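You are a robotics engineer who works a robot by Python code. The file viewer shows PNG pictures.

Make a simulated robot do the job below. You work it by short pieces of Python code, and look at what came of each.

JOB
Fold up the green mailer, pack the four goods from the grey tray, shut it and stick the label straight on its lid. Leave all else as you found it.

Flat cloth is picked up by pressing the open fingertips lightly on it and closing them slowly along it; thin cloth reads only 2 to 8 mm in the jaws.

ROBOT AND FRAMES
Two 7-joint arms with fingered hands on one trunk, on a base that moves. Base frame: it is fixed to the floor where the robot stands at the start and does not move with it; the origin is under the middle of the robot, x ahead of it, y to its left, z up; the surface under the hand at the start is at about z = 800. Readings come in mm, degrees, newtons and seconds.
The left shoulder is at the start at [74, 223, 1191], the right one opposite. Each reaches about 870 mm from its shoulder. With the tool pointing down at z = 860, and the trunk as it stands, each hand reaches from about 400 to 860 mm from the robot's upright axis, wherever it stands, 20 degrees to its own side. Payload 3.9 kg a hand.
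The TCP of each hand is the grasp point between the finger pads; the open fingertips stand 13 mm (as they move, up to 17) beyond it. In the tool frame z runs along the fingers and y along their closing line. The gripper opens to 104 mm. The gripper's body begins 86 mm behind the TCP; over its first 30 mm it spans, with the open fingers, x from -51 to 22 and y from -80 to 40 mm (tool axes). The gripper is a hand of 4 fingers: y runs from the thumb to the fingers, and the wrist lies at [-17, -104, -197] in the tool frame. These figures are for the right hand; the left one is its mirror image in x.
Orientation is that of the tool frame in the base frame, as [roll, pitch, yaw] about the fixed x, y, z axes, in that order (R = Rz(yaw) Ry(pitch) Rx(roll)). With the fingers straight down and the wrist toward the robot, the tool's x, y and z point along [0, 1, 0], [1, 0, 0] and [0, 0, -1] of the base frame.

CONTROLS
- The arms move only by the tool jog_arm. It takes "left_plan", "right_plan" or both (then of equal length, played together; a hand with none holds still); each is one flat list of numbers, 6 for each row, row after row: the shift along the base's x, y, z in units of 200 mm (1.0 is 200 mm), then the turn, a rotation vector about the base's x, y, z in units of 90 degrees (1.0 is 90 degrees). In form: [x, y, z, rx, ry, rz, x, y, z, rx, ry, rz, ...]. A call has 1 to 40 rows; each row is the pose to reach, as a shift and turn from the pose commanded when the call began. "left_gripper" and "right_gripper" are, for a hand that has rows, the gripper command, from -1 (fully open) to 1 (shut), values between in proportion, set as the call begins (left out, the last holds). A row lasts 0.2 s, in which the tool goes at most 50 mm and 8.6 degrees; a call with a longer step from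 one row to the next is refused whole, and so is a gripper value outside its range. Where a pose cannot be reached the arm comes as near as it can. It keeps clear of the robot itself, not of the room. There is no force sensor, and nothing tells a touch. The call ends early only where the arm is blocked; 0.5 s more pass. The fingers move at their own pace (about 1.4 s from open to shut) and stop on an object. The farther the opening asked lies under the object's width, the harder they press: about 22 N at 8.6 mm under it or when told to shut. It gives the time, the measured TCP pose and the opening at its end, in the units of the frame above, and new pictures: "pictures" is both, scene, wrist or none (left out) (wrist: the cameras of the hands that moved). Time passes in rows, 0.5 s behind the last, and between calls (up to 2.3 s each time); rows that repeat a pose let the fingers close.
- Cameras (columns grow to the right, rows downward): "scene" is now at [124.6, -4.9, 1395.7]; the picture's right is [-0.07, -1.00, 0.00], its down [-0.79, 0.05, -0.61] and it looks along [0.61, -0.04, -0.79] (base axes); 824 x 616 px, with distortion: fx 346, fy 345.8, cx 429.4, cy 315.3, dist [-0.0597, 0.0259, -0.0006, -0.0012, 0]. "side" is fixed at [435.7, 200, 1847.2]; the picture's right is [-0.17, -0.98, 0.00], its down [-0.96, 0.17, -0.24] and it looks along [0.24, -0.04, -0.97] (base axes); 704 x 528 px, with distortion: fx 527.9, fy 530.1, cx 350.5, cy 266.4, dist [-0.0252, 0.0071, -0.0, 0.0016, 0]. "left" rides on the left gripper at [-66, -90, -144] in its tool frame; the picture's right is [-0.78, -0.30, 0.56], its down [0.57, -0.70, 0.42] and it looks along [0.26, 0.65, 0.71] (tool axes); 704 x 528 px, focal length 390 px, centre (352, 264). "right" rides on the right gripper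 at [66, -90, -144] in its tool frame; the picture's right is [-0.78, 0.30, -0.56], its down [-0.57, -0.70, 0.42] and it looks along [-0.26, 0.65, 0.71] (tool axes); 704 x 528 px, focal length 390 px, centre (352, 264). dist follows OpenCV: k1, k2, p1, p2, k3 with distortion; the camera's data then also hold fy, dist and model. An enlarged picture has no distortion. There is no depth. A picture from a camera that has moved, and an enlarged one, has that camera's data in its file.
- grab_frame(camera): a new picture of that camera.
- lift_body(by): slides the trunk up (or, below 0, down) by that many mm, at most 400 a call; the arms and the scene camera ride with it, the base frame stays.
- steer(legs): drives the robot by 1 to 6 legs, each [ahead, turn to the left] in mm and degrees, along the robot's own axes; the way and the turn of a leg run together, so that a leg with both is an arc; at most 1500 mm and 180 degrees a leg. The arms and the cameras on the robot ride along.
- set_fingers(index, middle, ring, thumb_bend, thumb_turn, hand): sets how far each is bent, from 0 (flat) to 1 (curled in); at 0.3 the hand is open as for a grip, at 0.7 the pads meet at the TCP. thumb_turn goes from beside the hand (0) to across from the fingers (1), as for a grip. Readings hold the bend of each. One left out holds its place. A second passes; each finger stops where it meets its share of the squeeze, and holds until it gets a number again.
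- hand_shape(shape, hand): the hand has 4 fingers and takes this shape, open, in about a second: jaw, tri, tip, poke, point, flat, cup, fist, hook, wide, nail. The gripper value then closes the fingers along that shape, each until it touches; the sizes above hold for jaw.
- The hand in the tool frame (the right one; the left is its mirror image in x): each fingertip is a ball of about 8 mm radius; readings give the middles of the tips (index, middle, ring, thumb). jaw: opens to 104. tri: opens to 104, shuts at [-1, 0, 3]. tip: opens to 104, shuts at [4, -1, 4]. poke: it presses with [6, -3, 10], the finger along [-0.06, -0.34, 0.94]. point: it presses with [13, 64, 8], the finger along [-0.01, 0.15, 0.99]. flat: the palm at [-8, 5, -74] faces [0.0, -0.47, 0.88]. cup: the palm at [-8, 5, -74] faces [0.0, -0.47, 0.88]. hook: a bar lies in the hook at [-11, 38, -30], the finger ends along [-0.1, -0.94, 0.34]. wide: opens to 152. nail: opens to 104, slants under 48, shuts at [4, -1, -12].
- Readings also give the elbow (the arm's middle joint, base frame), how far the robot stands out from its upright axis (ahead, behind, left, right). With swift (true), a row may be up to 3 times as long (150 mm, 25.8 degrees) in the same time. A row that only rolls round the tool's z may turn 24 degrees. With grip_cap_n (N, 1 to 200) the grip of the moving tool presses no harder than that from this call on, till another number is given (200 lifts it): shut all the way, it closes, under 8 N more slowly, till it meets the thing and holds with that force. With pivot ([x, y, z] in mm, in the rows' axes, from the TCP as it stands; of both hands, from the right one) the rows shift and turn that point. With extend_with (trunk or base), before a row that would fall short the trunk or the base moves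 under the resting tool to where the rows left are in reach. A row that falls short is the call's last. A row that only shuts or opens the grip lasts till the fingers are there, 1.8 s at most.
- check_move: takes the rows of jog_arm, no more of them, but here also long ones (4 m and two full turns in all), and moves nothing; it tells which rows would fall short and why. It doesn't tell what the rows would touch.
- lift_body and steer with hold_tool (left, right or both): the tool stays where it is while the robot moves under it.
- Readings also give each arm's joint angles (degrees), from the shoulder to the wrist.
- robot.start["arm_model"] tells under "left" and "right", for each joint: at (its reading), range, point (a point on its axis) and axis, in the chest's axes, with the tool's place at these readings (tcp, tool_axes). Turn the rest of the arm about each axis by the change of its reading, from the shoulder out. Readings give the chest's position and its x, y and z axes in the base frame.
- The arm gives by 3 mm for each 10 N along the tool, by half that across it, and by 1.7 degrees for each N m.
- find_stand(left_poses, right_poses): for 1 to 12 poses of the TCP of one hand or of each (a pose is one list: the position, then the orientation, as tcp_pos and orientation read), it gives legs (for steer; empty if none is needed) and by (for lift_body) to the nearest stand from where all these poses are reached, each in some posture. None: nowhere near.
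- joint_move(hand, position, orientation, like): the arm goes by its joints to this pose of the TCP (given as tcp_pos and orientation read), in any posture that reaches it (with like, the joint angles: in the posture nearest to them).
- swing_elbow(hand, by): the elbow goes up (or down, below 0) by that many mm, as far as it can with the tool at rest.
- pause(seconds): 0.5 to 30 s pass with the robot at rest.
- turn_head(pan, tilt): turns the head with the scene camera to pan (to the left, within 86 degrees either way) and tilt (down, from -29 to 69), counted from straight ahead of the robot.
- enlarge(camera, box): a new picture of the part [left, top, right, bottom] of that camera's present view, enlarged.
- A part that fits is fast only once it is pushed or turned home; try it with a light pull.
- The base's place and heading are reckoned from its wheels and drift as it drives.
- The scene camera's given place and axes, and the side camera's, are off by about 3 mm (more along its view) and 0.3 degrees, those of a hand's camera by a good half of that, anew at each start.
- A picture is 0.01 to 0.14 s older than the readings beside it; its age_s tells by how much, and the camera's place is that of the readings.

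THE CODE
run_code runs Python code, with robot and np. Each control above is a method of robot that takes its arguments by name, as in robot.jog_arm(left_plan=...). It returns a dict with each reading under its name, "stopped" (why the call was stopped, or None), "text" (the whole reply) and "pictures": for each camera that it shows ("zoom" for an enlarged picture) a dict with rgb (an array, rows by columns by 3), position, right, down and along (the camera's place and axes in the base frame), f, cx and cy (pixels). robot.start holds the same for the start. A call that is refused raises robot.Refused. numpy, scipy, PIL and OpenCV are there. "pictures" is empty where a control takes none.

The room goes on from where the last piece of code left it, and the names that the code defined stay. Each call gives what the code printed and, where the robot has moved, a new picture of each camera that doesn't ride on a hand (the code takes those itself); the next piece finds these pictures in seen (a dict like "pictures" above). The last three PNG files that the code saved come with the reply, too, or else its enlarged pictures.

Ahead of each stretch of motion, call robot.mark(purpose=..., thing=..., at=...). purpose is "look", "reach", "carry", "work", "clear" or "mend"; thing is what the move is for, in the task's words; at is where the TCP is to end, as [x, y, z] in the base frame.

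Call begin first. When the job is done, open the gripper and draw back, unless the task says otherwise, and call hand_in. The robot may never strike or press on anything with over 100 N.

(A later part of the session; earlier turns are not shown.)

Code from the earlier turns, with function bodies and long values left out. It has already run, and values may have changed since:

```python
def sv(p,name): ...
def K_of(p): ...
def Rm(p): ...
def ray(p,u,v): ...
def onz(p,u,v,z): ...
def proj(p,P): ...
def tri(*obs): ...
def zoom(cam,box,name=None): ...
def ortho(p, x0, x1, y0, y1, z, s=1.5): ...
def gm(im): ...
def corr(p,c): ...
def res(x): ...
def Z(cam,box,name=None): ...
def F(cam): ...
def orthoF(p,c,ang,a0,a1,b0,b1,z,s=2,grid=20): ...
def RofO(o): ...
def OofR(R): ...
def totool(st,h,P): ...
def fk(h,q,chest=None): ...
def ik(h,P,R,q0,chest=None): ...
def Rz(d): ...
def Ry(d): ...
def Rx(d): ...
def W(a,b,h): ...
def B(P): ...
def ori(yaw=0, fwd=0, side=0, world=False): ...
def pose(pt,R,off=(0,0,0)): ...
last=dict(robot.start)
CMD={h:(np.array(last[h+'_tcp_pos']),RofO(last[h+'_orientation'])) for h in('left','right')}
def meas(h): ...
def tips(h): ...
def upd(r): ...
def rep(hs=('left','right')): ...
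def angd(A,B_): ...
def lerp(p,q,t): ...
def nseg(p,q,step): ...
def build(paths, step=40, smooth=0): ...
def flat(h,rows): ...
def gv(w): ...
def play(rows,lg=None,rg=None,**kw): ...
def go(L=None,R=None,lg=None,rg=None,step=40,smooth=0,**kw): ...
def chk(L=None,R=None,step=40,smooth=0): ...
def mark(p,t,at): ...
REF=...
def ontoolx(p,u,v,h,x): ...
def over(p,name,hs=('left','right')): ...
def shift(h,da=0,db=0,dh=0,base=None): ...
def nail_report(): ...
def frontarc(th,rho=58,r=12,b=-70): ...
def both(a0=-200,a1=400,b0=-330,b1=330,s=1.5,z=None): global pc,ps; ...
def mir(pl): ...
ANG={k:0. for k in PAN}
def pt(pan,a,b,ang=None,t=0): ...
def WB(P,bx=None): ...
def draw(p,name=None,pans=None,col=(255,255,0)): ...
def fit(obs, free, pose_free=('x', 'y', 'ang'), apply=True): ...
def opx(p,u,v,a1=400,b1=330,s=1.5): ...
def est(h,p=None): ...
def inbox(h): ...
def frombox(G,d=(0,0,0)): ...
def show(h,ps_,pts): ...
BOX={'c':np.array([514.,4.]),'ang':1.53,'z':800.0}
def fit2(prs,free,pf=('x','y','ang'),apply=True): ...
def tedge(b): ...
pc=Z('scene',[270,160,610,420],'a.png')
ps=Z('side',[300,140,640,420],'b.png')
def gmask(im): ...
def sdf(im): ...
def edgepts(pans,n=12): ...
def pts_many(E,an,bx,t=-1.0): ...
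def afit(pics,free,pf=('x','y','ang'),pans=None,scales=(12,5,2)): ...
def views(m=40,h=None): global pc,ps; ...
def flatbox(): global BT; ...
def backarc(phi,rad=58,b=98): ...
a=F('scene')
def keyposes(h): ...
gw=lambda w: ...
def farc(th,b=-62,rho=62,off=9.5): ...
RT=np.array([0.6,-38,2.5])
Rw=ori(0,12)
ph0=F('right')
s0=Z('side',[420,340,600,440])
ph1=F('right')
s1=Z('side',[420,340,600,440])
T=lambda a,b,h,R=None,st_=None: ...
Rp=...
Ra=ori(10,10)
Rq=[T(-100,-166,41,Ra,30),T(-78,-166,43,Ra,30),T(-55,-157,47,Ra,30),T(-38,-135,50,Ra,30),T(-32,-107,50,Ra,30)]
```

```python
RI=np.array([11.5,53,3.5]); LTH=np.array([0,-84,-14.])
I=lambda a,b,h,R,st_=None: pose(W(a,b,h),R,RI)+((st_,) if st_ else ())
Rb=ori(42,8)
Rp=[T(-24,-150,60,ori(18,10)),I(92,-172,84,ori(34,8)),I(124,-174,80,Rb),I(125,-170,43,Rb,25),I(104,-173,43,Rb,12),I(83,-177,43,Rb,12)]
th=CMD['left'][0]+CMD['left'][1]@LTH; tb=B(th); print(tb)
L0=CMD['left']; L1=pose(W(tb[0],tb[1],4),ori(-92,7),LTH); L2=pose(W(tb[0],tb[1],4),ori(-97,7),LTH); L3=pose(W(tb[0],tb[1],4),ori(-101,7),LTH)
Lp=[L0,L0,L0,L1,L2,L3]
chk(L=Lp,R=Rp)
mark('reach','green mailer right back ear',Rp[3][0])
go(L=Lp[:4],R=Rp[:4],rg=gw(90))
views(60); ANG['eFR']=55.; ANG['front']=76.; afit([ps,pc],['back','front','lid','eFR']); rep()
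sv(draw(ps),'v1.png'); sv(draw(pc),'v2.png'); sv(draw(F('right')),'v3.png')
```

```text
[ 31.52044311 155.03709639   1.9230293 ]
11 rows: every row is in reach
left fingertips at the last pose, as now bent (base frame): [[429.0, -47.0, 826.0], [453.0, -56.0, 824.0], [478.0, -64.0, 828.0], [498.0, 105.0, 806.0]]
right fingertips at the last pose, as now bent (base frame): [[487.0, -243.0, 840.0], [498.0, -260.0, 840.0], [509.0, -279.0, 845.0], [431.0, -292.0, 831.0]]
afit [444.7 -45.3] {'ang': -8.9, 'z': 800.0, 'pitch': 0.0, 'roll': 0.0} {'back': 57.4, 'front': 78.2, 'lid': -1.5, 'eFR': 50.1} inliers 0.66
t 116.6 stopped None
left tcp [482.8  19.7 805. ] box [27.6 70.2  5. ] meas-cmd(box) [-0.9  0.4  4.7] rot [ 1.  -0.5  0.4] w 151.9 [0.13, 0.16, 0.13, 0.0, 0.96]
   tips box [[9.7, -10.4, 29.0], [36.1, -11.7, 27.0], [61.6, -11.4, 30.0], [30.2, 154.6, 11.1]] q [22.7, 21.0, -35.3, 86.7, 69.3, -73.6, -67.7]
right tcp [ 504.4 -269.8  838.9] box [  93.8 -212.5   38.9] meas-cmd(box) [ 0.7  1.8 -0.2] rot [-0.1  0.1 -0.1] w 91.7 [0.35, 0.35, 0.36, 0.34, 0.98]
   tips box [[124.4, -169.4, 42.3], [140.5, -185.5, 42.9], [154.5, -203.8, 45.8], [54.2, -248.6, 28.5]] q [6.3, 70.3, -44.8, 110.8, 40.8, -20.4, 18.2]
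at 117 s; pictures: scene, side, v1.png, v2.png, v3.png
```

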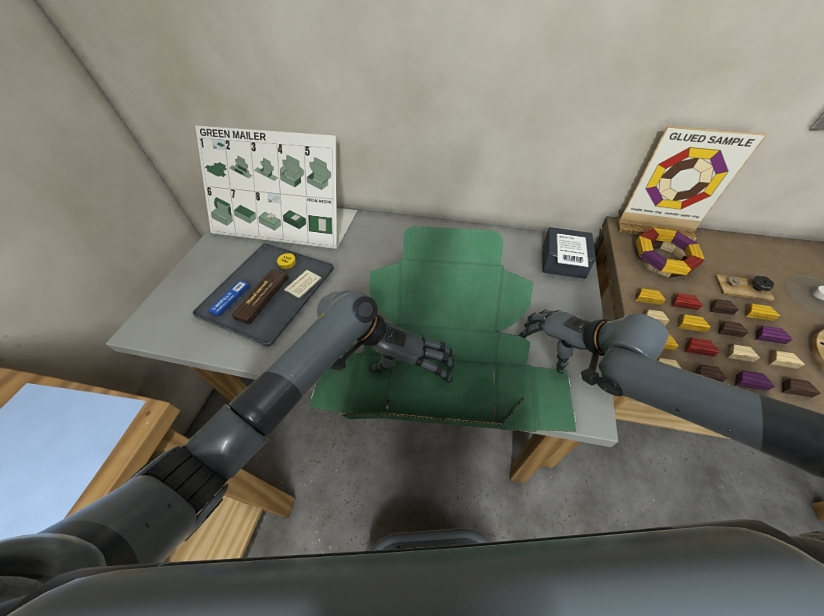

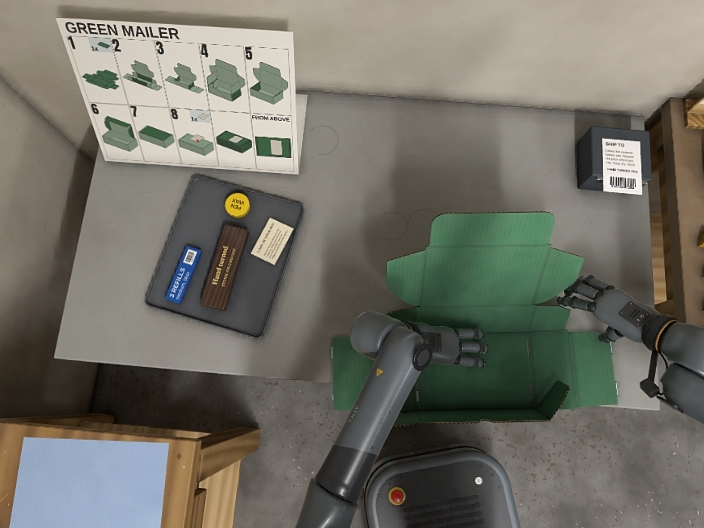

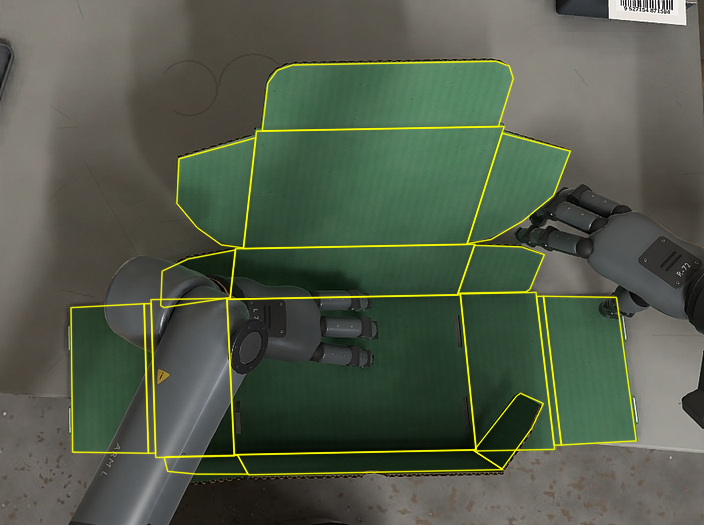

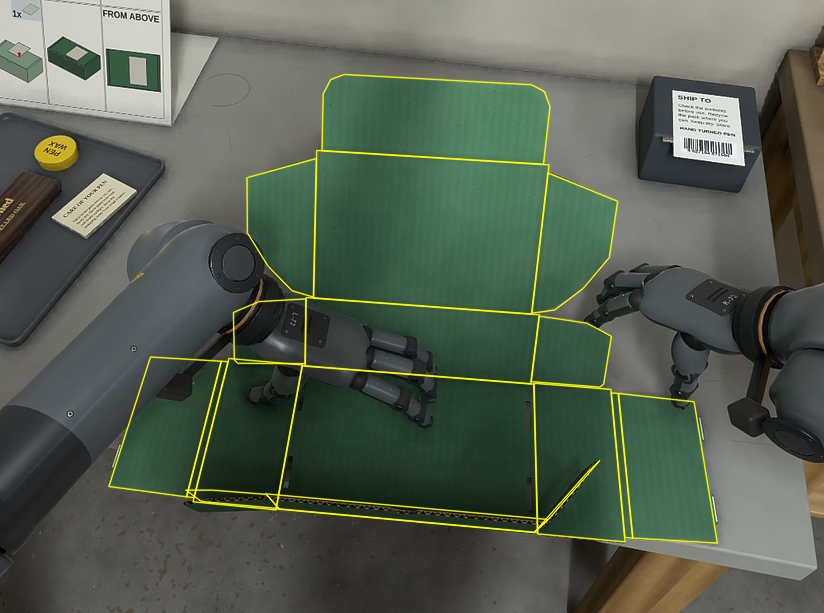

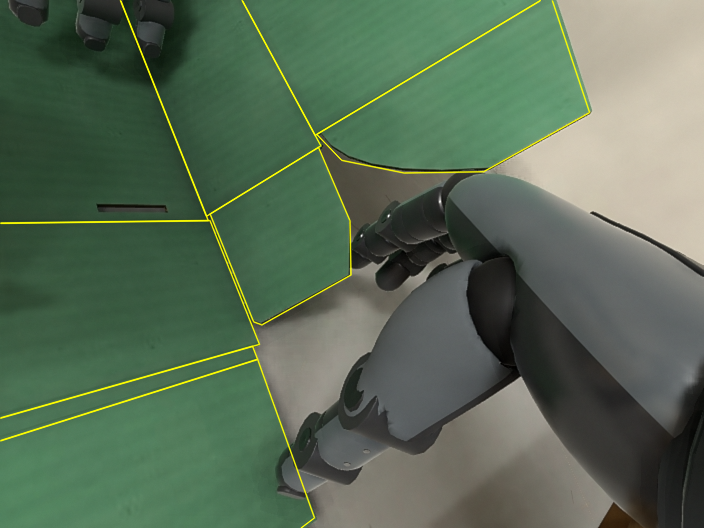

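```python
mark('work','green mailer',Rp[5][0])
go(L=Lp[4:],R=Rp[4:])
BOX['ang']=-13.5; BOX['c']=BOX['c']+[-12,0]
views(60); afit([ps,pc],['back','lid','eFR','eBR'],scales=(20,12,5,2)); rep()
sv(draw(ps),'v1.png'); sv(draw(pc),'v2.png'); sv(draw(F('right')),'v3.png'); print([round(float(tedge(b)),1) for b in(-270,0,270)])
```

```text
afit [429.8 -36.5] {'ang': -13.8, 'z': 800.0, 'pitch': 0.0, 'roll': 0.0} {'back': 57.6, 'lid': -1.2, 'eFR': 49.6, 'eBR': 4.7} inliers 0.7
t 118.1 stopped None
left tcp [470.8  24.9 804.8] box [25.2 69.5  4.8] meas-cmd(box) [-0.5  2.1  4.5] rot [ 0.6 -0.6  1. ] w 151.9 [0.13, 0.16, 0.13, 0.0, 0.95]
   tips box [[2.3, -9.7, 29.2], [28.6, -12.7, 27.2], [54.1, -13.8, 30.3], [31.0, 155.5, 10.6]] q [24.4, 21.7, -36.4, 85.3, 73.0, -78.2, -74.6]
right tcp [ 461.7 -270.5  840. ] box [  86.9 -219.6   40. ] meas-cmd(box) [0.5 1.5 0.9] rot [-0.1 -0.1 -0.2] w 89.6 [0.36, 0.35, 0.36, 0.34, 0.98]
   tips box [[114.7, -173.9, 44.3], [131.1, -188.8, 44.1], [146.6, -205.8, 47.0], [50.4, -258.9, 29.5]] q [-4.4, 72.0, -39.1, 116.6, 33.2, -19.5, 22.0]
[-34.6, -30.0, -25.4]
at 118 s; pictures: scene, side, v1.png, v2.png, v3.png
```

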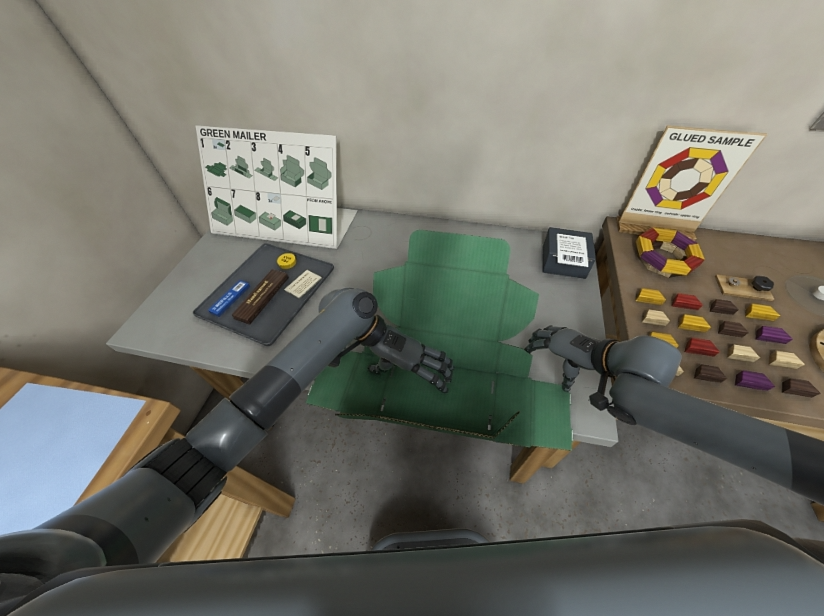

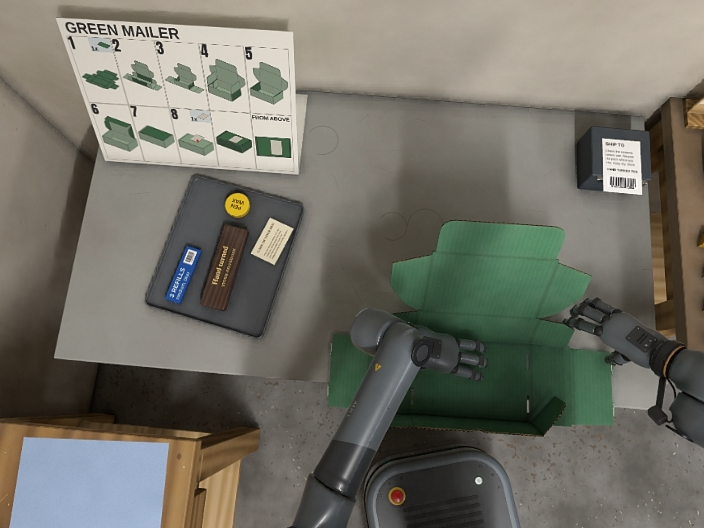

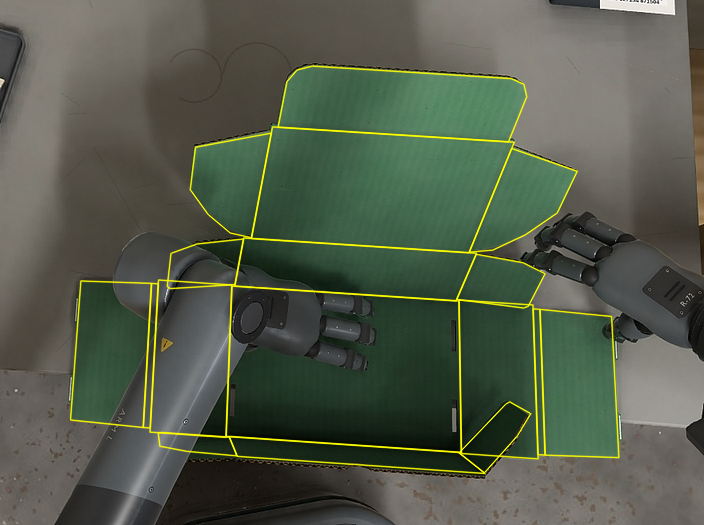

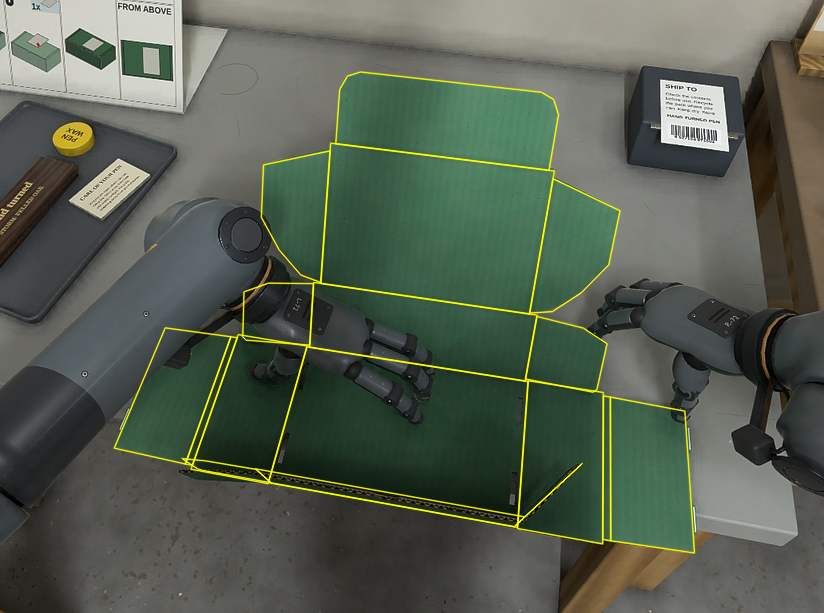

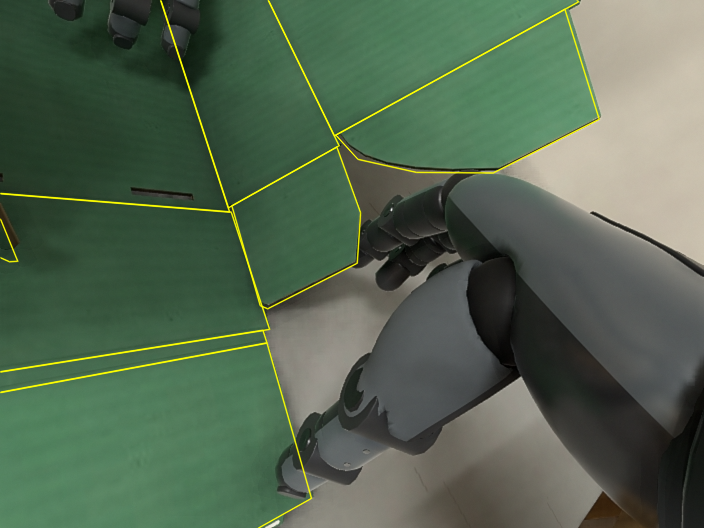

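```python
ANG['front']=76.
th=B(CMD['left'][0]+CMD['left'][1]@LTH)
L4=pose(W(th[0],th[1],2),ori(-96,-1.5),LTH)
Rq=[I(88,-171,45,ori(38,8),28),I(64,-157,50,ori(24,8),28),I(54,-126,55,ori(9,8),28),I(63,-88,55,ori(-2,8),24)]
chk(L=[L4]*5,R=[CMD['right']]+Rq)
mark('work','green mailer right ears',Rq[-1][0])
go(L=[L4]*5,R=[CMD['right']]+Rq)
ANG['eFR']=120.;ANG['eBR']=120.
views(60); afit([ps,pc,F('right')],['back','front','lid','eFR','eBR']); rep()
sv(draw(ps),'v1.png'); sv(draw(pc),'v2.png'); sv(draw(F('right')),'v3.png'); print([round(float(tedge(b)),1) for b in(-270,0,270)])
a=REF['side']; print([onz(a,uv,z) for uv,z in (((678,368),830),((678,368),850))])
```

```text
11 rows: every row is in reach
left fingertips at the last pose, as now bent (base frame): [[429.0, -48.0, 800.0], [453.0, -58.0, 798.0], [478.0, -65.0, 802.0], [496.0, 106.0, 804.0]]
right fingertips at the last pose, as now bent (base frame): [[469.0, -136.0, 856.0], [464.0, -158.0, 855.0], [456.0, -180.0, 859.0], [365.0, -119.0, 841.0]]
afit [430.3 -38. ] {'ang': -14.1, 'z': 800.0, 'pitch': 0.0, 'roll': 0.0} {'back': 54.0, 'front': 76.0, 'lid': -1.1, 'eFR': 126.9, 'eBR': 108.0} inliers 0.68
t 120.8 stopped None
left tcp [471.4  23.3 795.8] box [24.9 69.5 -4.2] meas-cmd(box) [ 0.1 -0.8 10. ] rot [-2.1 -0.2  0.6] w 151.1 [0.13, 0.15, 0.13, 0.0, 0.96]
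   tips box [[2.2, -11.9, 11.2], [28.0, -16.5, 10.8], [53.7, -15.9, 13.3], [32.2, 152.7, 9.9]] q [25.2, 21.4, -39.9, 86.3, 67.1, -77.0, -70.9]
right tcp [ 415.3 -133.5  854.1] box [  8.8 -96.3  54.1] meas-cmd(box) [-0.6  0.   3. ] rot [-0.3 -0.3  0.2] w 90.6 [0.35, 0.35, 0.36, 0.34, 0.99]
   tips box [[61.2, -85.6, 57.9], [61.2, -108.6, 58.6], [58.9, -131.5, 61.5], [-44.4, -95.9, 43.3]] q [-21.8, 13.1, -39.2, 118.0, -39.6, -65.4, 57.4]
[-33.8, -30.9, -27.9]
Traceback (most recent call last):
  File "code94", line 11, in <module>
    a=REF['side']; print([onz(a,uv,z) for uv,z in (((678,368),830),((678,368),850))])
                          ~~~^^^^^^^^
TypeError: onz() missing 1 required positional argument: 'z'
at 121 s; pictures: scene, side, v1.png, v2.png, v3.png
```

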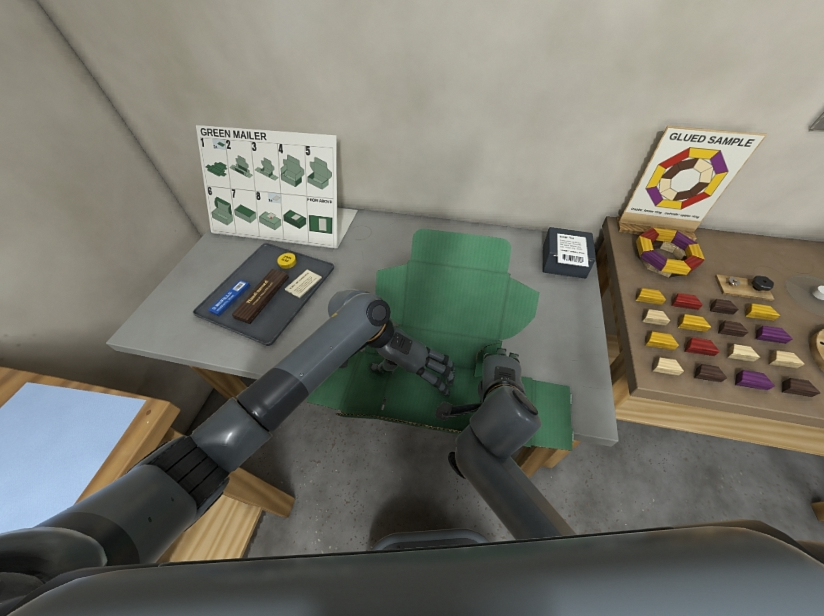

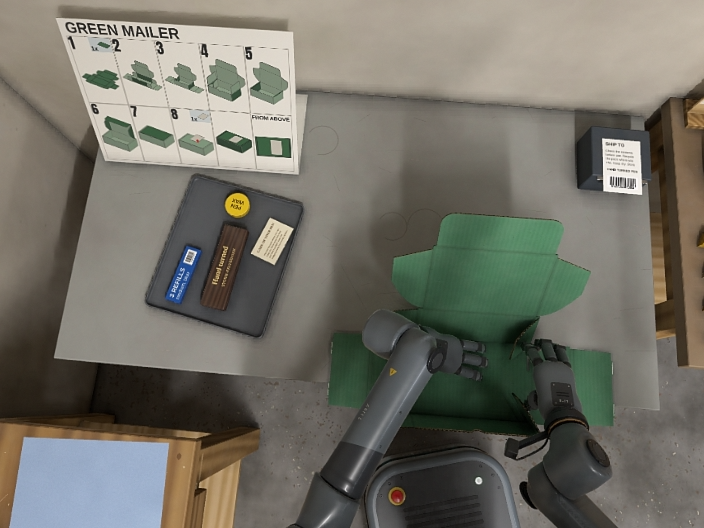

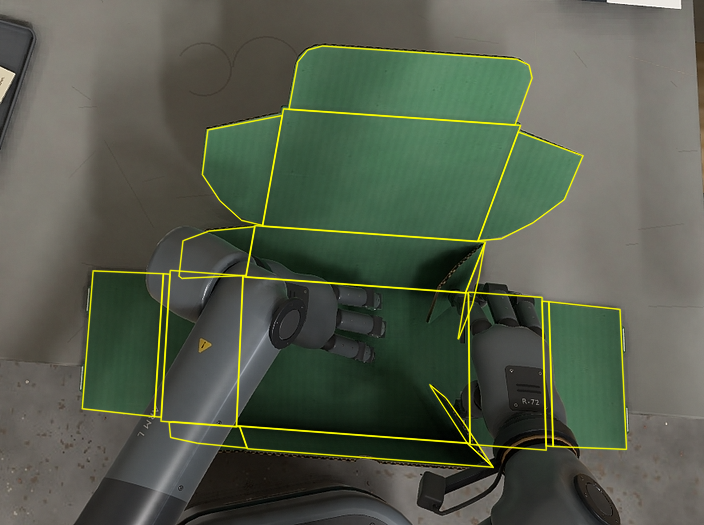

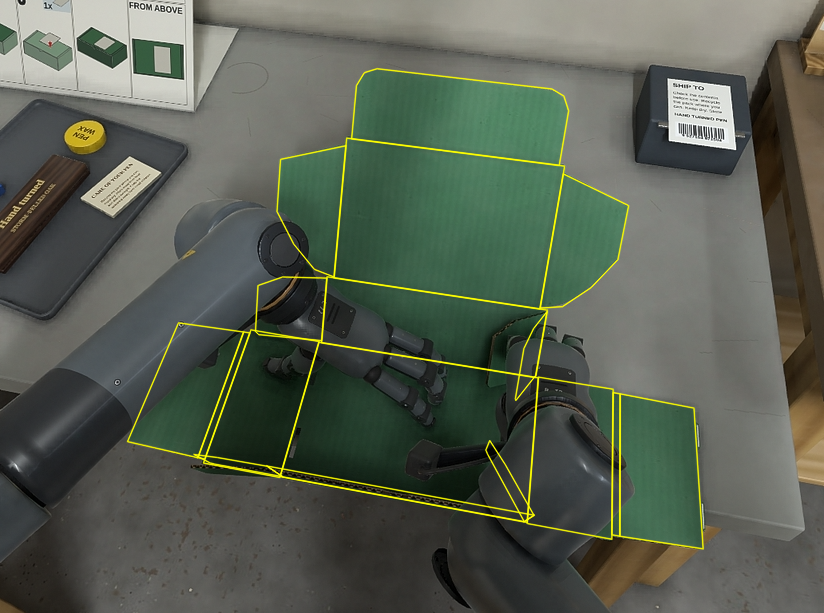

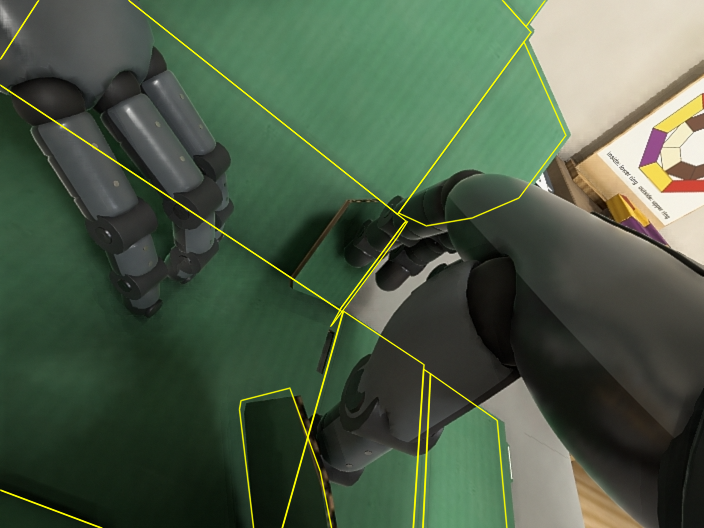

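```python
a=REF['side']; print([B(onz(a,*uv,z)).round(0) for uv,z in (((678,368),830),((678,368),850))])
RG=np.array([-38,83.2,-16.9]); RM=np.array([-11,84,-14.])
Gp=lambda a,b,h,R,st_=None: pose(W(a,b,h),R,RG)+((st_,) if st_ else ())
Ru=ori(85,18)
R1=[I(53,-125,56,ori(5,8),40),I(45,-175,62,ori(14,8),48)]
R2=[Gp(15,-262,62,ori(48,12),48),Gp(-48,-300,30,ori(78,17),48),Gp(-53,-296,-16,Ru,25)]
for p in R2: print(B(p[0]+p[1]@[0,-84,-14]).round(0),B(p[0]+p[1]@[-17,-104,-197]).round(0),(p[0]+p[1]@[-17,-104,-197]).round(0))
chk(R=R1+R2)
```

```text
[array([  45., -388.,   30.]), array([  43., -375.,   50.])]
[-122. -358.   24.] [-148. -412.  199.] [ 186. -401.  999.]
[-118. -448.  -22.] [-117. -522.  147.] [ 189. -516.  947.]
[-105. -450.  -70.] [ -94. -527.   97.] [ 210. -526.  897.]
15 rows: every row is in reach
right fingertips at the last pose, as now bent (base frame): [[252.0, -316.0, 755.0], [274.0, -324.0, 755.0], [295.0, -334.0, 759.0], [231.0, -417.0, 723.0]]
at 121 s; pictures: scene, side
```

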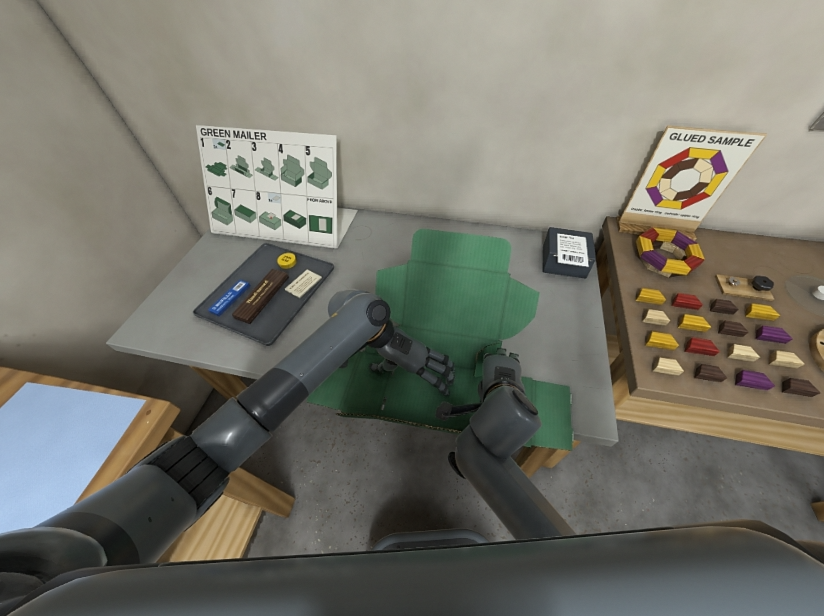

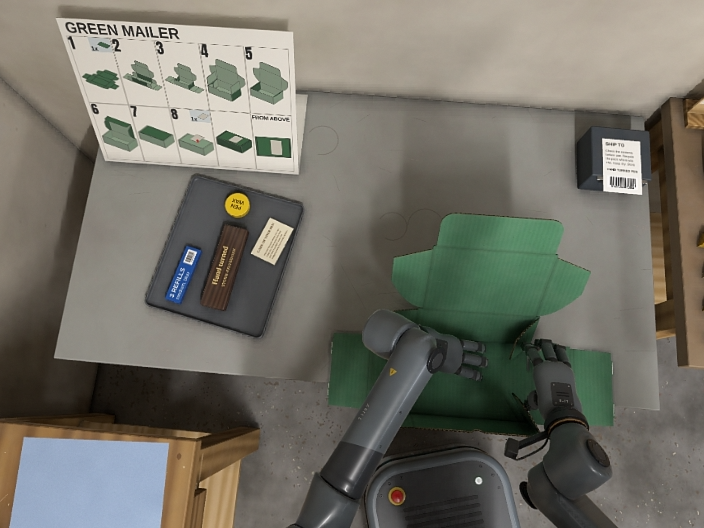

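```python
mark('reach','green mailer right side wall',R2[-1][0])
go(R=R1+R2,rg=-1,smooth=1)
ANG['eFR']=65.;ANG['eBR']=67.
views(60); afit([ps,pc],['back','front','lid','eFR','eBR']); rep()
sv(draw(ps),'v1.png'); sv(draw(pc),'v2.png'); sv(draw(F('right')),'v3.png'); print([round(float(tedge(b)),1) for b in(-270,0,270)])
```

```text
afit [430.3 -37.6] {'ang': -14.2, 'z': 800.0, 'pitch': 0.0, 'roll': 0.0} {'back': 50.4, 'front': 71.8, 'lid': -0.9, 'eFR': 59.7, 'eBR': 70.0} inliers 0.69
t 124.4 stopped None
left tcp [470.9  23.8 796.1] box [24.3 69.4 -3.9] meas-cmd(box) [-0.5 -0.4 10.3] rot [-2.3 -0.1  0.6] w 151.0 [0.13, 0.16, 0.13, 0.0, 0.96]
   tips box [[1.6, -11.9, 11.8], [27.5, -14.6, 12.0], [53.2, -15.8, 13.9], [31.6, 152.7, 9.9]] q [25.2, 21.3, -39.9, 86.1, 67.3, -76.9, -71.0]
right tcp [ 245.1 -365.5  741.7] box [ -99.3 -363.3  -58.3] meas-cmd(box) [-2.2  3.5 -0.5] rot [ 0.1 -0.3 -0. ] w 151.8 [0.14, 0.16, 0.13, 0.0, 0.96]
   tips box [[-107.6, -289.0, -19.1], [-81.8, -288.9, -20.0], [-55.7, -292.6, -15.8], [-106.3, -448.2, -70.8]] q [-19.8, 73.8, -46.5, 81.3, -15.0, 50.9, 29.7]
[-33.7, -30.8, -27.9]
at 124 s; pictures: scene, side, v1.png, v2.png, v3.png
```

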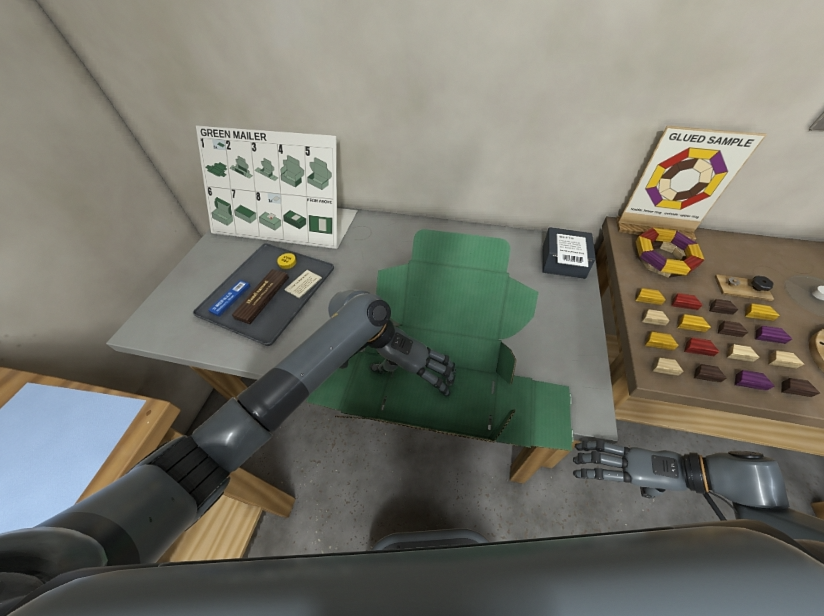

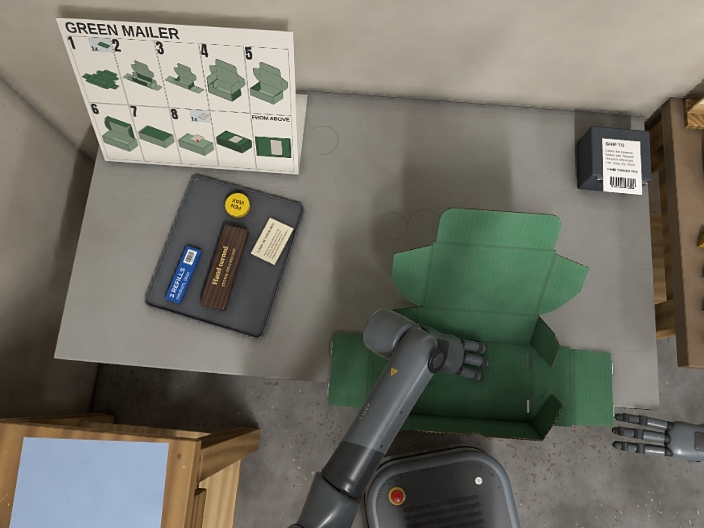

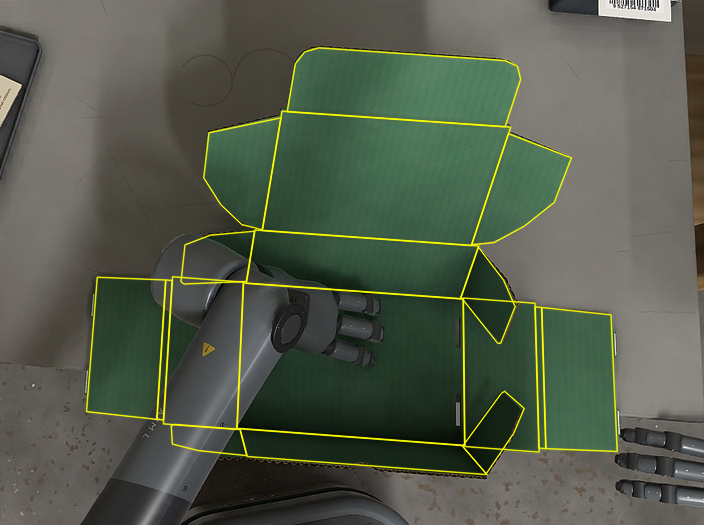

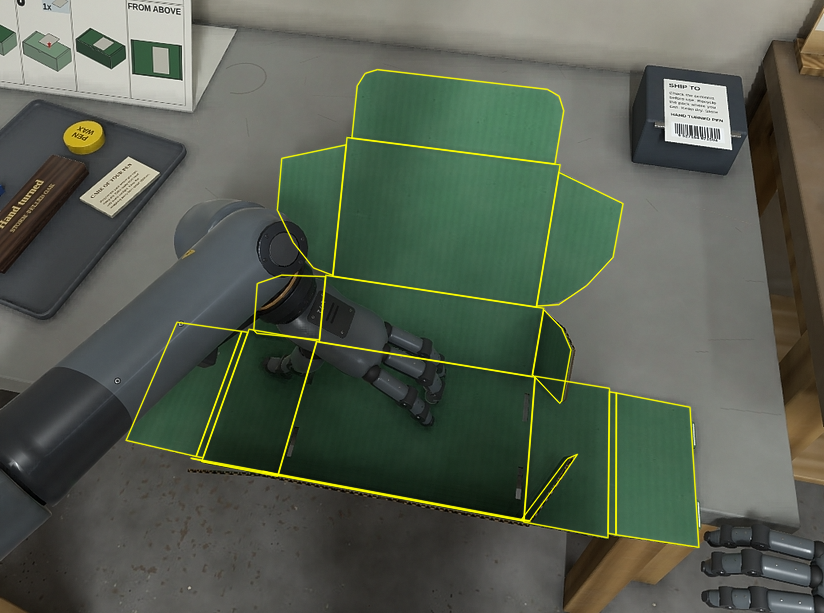

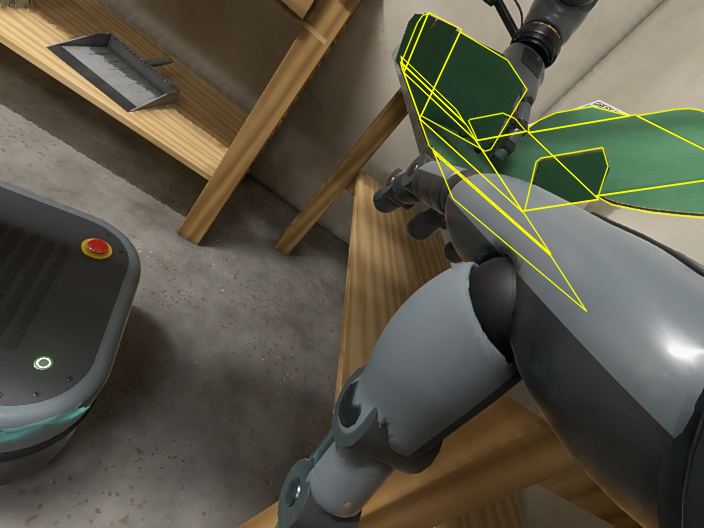

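```python
Rp=[Gp(-51,-258,-9,Ru,28),Gp(-49,-212,26,Ru,28)]
mark('work','green mailer right side wall',Rp[-1][0])
go(R=Rp,smooth=1)
ANG.update(oR=18,sR=10,iR=12)
views(60); afit([ps,pc],['back','front','eFR','eBR','oR','iR']); rep()
sv(draw(ps),'v1.png'); sv(draw(pc),'v2.png'); sv(draw(F('right')),'v3.png')
```

```text
afit [448.7  -9.8] {'ang': -17.0, 'z': 800.0, 'pitch': 0.0, 'roll': 0.0} {'back': 50.4, 'front': 72.0, 'eFR': 59.3, 'eBR': 69.0, 'oR': 15.6, 'iR': 8.9} inliers 0.73
t 125.9 stopped None
left tcp [471.8  23.8 795.8] box [12.2 38.9 -4.2] meas-cmd(box) [ 0.4 -0.2 10. ] rot [-2.1 -0.3  1. ] w 150.5 [0.13, 0.14, 0.13, 0.0, 0.96]
   tips box [[-5.8, -43.7, 11.2], [19.9, -47.7, 10.0], [45.9, -44.7, 13.4], [15.7, 123.3, 9.9]] q [25.2, 21.4, -39.7, 86.1, 67.2, -76.8, -70.9]
right tcp [ 270.6 -284.7  783.8] box [ -89.8 -315.   -16.2] meas-cmd(box) [-1.3  3.6 -0.4] rot [ 0.2 -0.5  0.1] w 151.8 [0.14, 0.15, 0.09, 0.0, 0.96]
   tips box [[-102.0, -241.3, 23.1], [-75.6, -239.3, 24.2], [-49.0, -239.3, 30.7], [-92.3, -400.1, -28.9]] q [-21.9, 78.4, -44.1, 100.1, -17.1, 36.9, 36.1]
at 126 s; pictures: scene, side, v1.png, v2.png, v3.png
```

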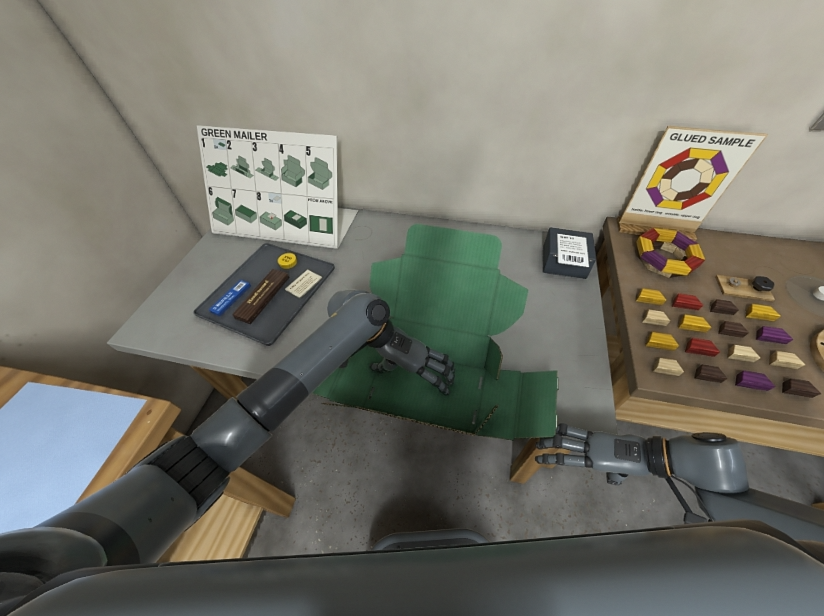

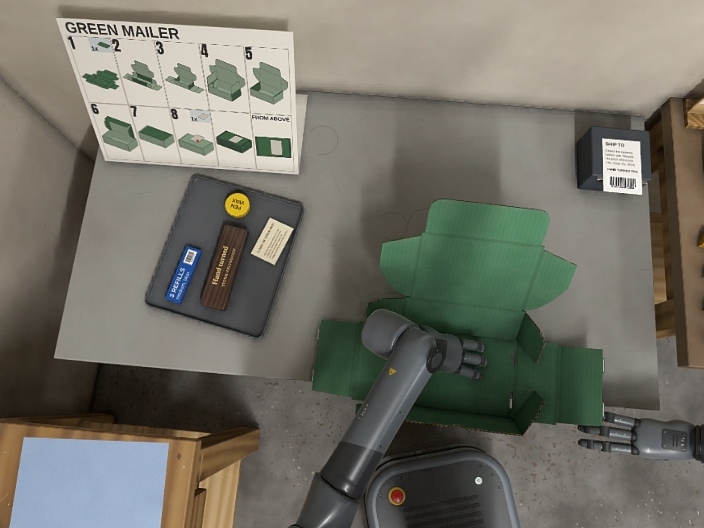

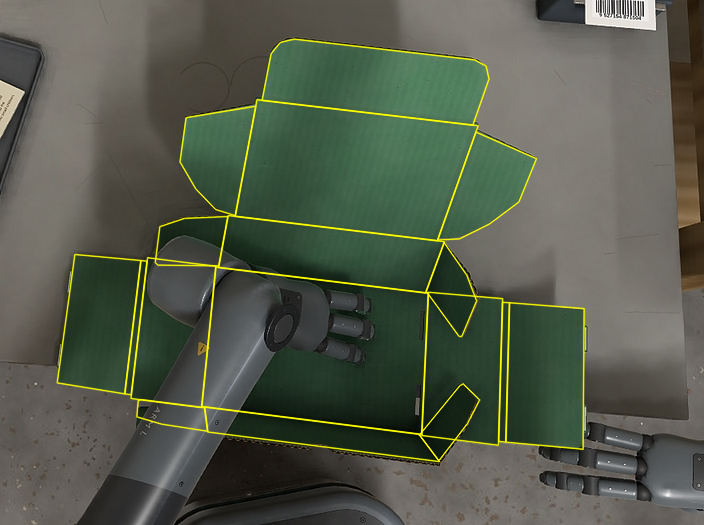

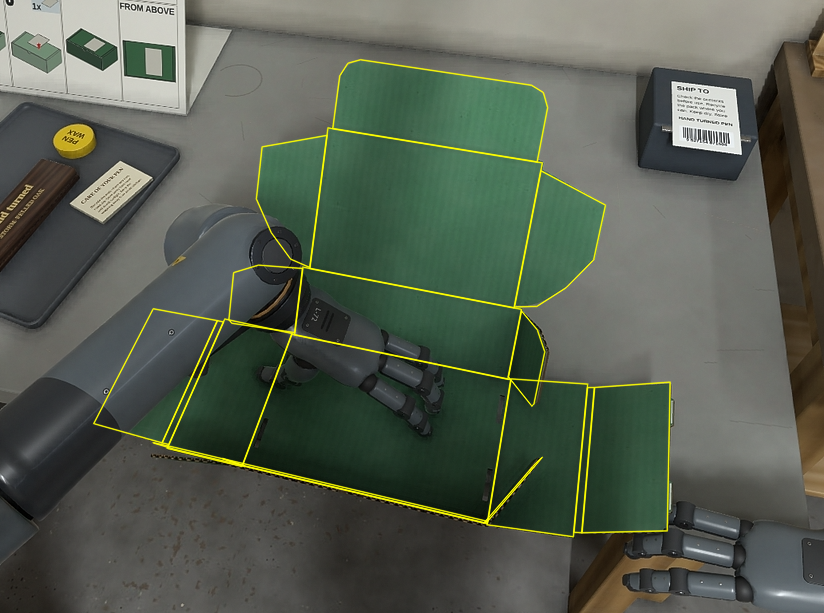

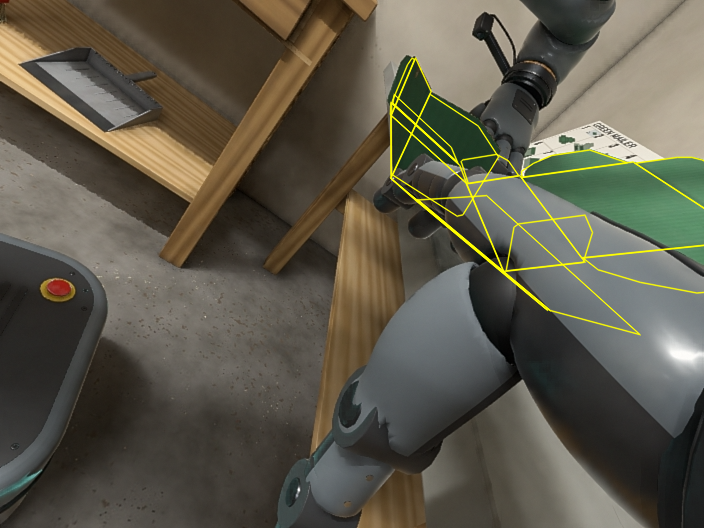

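```python
print([round(float(tedge(b)),1) for b in(-270,0,270)])
LI=np.array([-15.5,83,-14.]); RTH=np.array([0,-68,-2.])
J=lambda a,b,h,R,st_=None,o=None: pose(W(a,b,h),R,LI if o is None else o)+((st_,) if st_ else ())
Rp=[Gp(-52,-305,12,Ru,35),Gp(-35,-300,95,ori(88,12),45),pose(W(-5,-120,96),ori(90,7),RTH)+(48,),pose(W(-5,-96,30),ori(90,7),RTH)+(40,)]
Lp=[CMD['left'],pose(W(15,55,82),ori(-88,0))+(45,),J(128,176,84,ori(-48,0),48),J(132,172,43,ori(-44,0),30)]
chk(L=Lp,R=Rp,smooth=1)
mark('reach','green mailer floor and left back ear',Lp[-1][0])
go(L=Lp,R=Rp,rg=gw(120),smooth=1)
ANG.update(oR=8,sR=4,iR=5,eBL=9)
views(60); afit([ps,pc],['back','front','eFR','eBR','oR','iR','eBL']); rep(); print(last['right_fingertips'])
sv(draw(ps),'v1.png'); sv(draw(pc),'v2.png'); sv(draw(F('left')),'v3.png');print([round(float(tedge(b)),1) for b in(-270,0,270)])
```

```text
[-30.9, -41.5, -52.2]
14 rows: every row is in reach
left fingertips at the last pose, as now bent (base frame): [[625.0, 118.0, 844.0], [650.0, 127.0, 844.0], [671.0, 144.0, 847.0], [556.0, 271.0, 845.0]]
right fingertips at the last pose, as now bent (base frame): [[444.0, 45.0, 860.0], [470.0, 40.0, 860.0], [497.0, 35.0, 867.0], [411.0, -117.0, 841.0]]
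afit [448.7  -9.8] {'ang': -17.0, 'z': 800.0, 'pitch': 0.0, 'roll': 0.0} {'back': 50.9, 'front': 71.7, 'eFR': 58.8, 'eBR': 70.3, 'oR': 0.2, 'iR': -0.9, 'eBL': 9.2} inliers 0.73
t 130.0 stopped None
left tcp [598.3 200.7 830.5] box [ 81.4 245.1  30.5] meas-cmd(box) [-1.7  4.3  1.5] rot [-0.1 -0.3  0.6] w 152.0 [0.14, 0.16, 0.13, 0.0, 0.96]
   tips box [[129.9, 177.7, 43.7], [149.5, 196.3, 44.0], [166.4, 214.9, 47.3], [19.8, 302.9, 44.9]] q [22.5, 29.9, -20.5, 81.9, 60.9, -65.5, -45.3]
right tcp [434.5 -33.8 838.1] box [ -6.6 -27.1  38.1] meas-cmd(box) [-1.6  1.2  1.8] rot [ 0.2 -0.2  0. ] w 118.2 [0.27, 0.25, 0.25, 0.07, 0.97]
   tips box [[-19.9, 38.2, 48.7], [4.4, 40.2, 46.9], [29.0, 40.1, 50.0], [-6.3, -94.9, 32.6]] q [47.2, 57.0, -84.4, 96.3, -77.7, 18.7, 131.1]
[[13.3, 66.1, -2.4], [-11.0, 67.9, -0.3], [-35.6, 68.1, -3.3], [-0.2, -68.0, -3.0]]
[-30.9, -41.5, -52.1]
at 130 s; pictures: scene, side, v1.png, v2.png, v3.png
```

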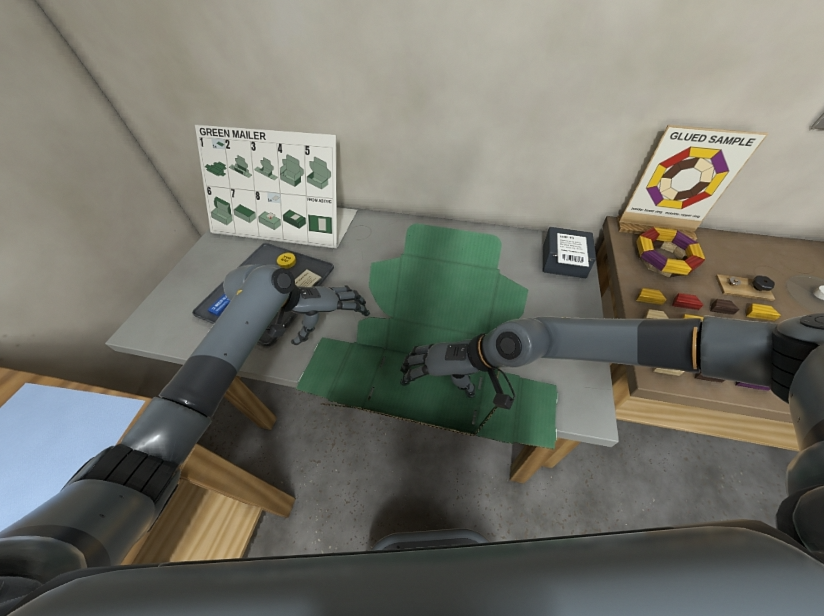

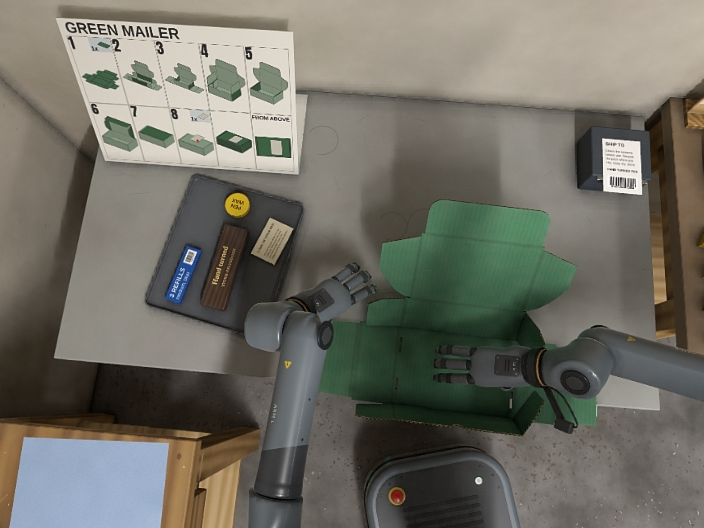

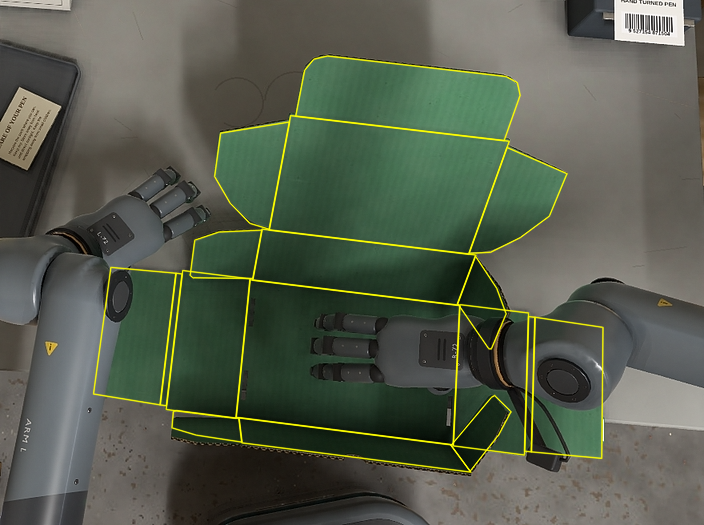

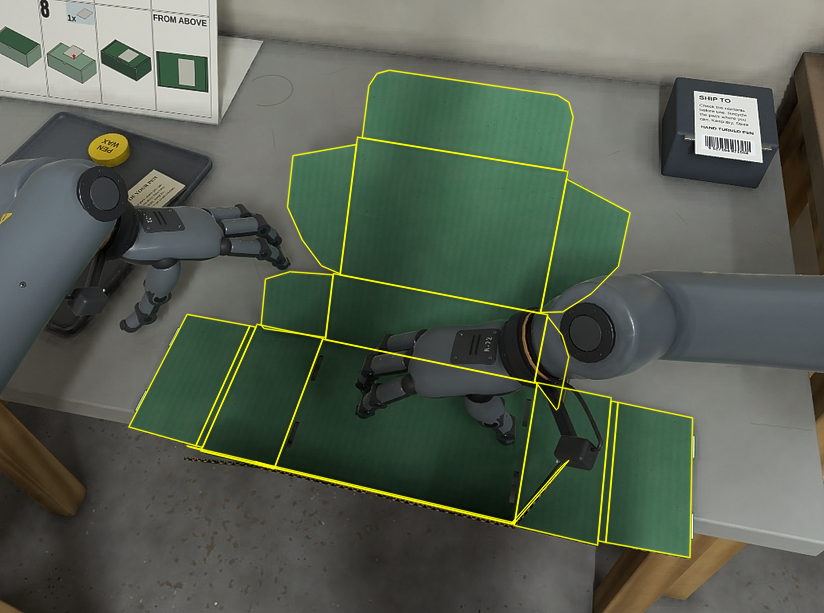

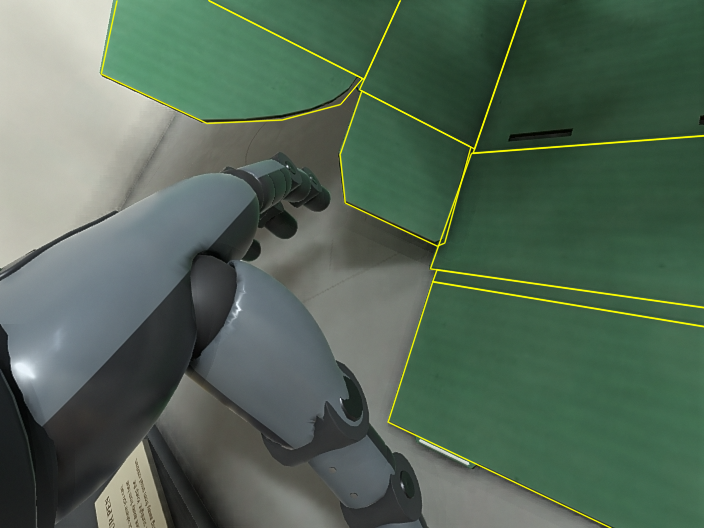

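```python
RTH=np.array([0,-68,-3.]); ANG.update(oR=0,sR=2,iR=1)
Ra=pose(W(-5,-96,3),ori(90,7),RTH); Rb_=pose(W(-5,-96,3),ori(91.5,7),RTH); Rc=pose(W(-5,-96,3),ori(93,7),RTH); Rd=pose(W(-5,-96,1),ori(93,-1.5),RTH)
La=J(129,167,43,ori(-44,0)); Lb=J(114,169,43,ori(-42,0),10); Lc=J(100,171,43,ori(-40,0),10)
mark('work','green mailer',Lc[0])
go(L=[La,Lb,Lc,Lc],R=[Ra+(16,),Rb_,Rc,Rd])
BOX['ang']+=3; BOX['c']=BOX['c']+[-5,1]
views(60); afit([ps,pc],['back','front','eFR','eBR','eBL'],scales=(20,12,5,2)); rep()
sv(draw(ps),'v1.png'); sv(draw(pc),'v2.png'); sv(draw(F('left')),'v3.png');print([round(float(tedge(b)),1) for b in(-270,0,270)])
```

```text
afit [448.4 -10.1] {'ang': -16.8, 'z': 800.0, 'pitch': 0.0, 'roll': 0.0} {'back': 60.4, 'front': 71.6, 'eFR': 57.3, 'eBR': 66.0, 'eBL': 19.4} inliers 0.71
t 132.8 stopped None
left tcp [560.7 203.2 828.8] box [ 45.7 236.6  28.8] meas-cmd(box) [-1.7  0.3 -0.2] rot [ 0.3 -0.4  0.6] w 152.0 [0.14, 0.16, 0.13, 0.0, 0.96]
   tips box [[98.6, 172.5, 41.7], [117.0, 192.4, 42.1], [132.6, 212.0, 45.5], [-19.5, 290.2, 43.5]] q [13.9, 30.7, -18.7, 92.3, 55.7, -65.0, -39.1]
right tcp [433.6 -31.8 807. ] box [ -7.9 -25.1   7. ] meas-cmd(box) [ 0.6  2.8 10.8] rot [ 1.8 -0.9 -0.2] w 122.7 [0.29, 0.25, 0.25, 0.04, 0.98]
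   tips box [[-24.0, 37.9, 9.3], [-0.1, 43.6, 10.8], [24.5, 44.5, 11.1], [-4.0, -91.4, 8.7]] q [52.5, 51.2, -89.8, 90.2, -83.1, 22.3, 137.3]
[-31.7, -41.3, -51.0]
at 133 s; pictures: scene, side, v1.png, v2.png, v3.png
```

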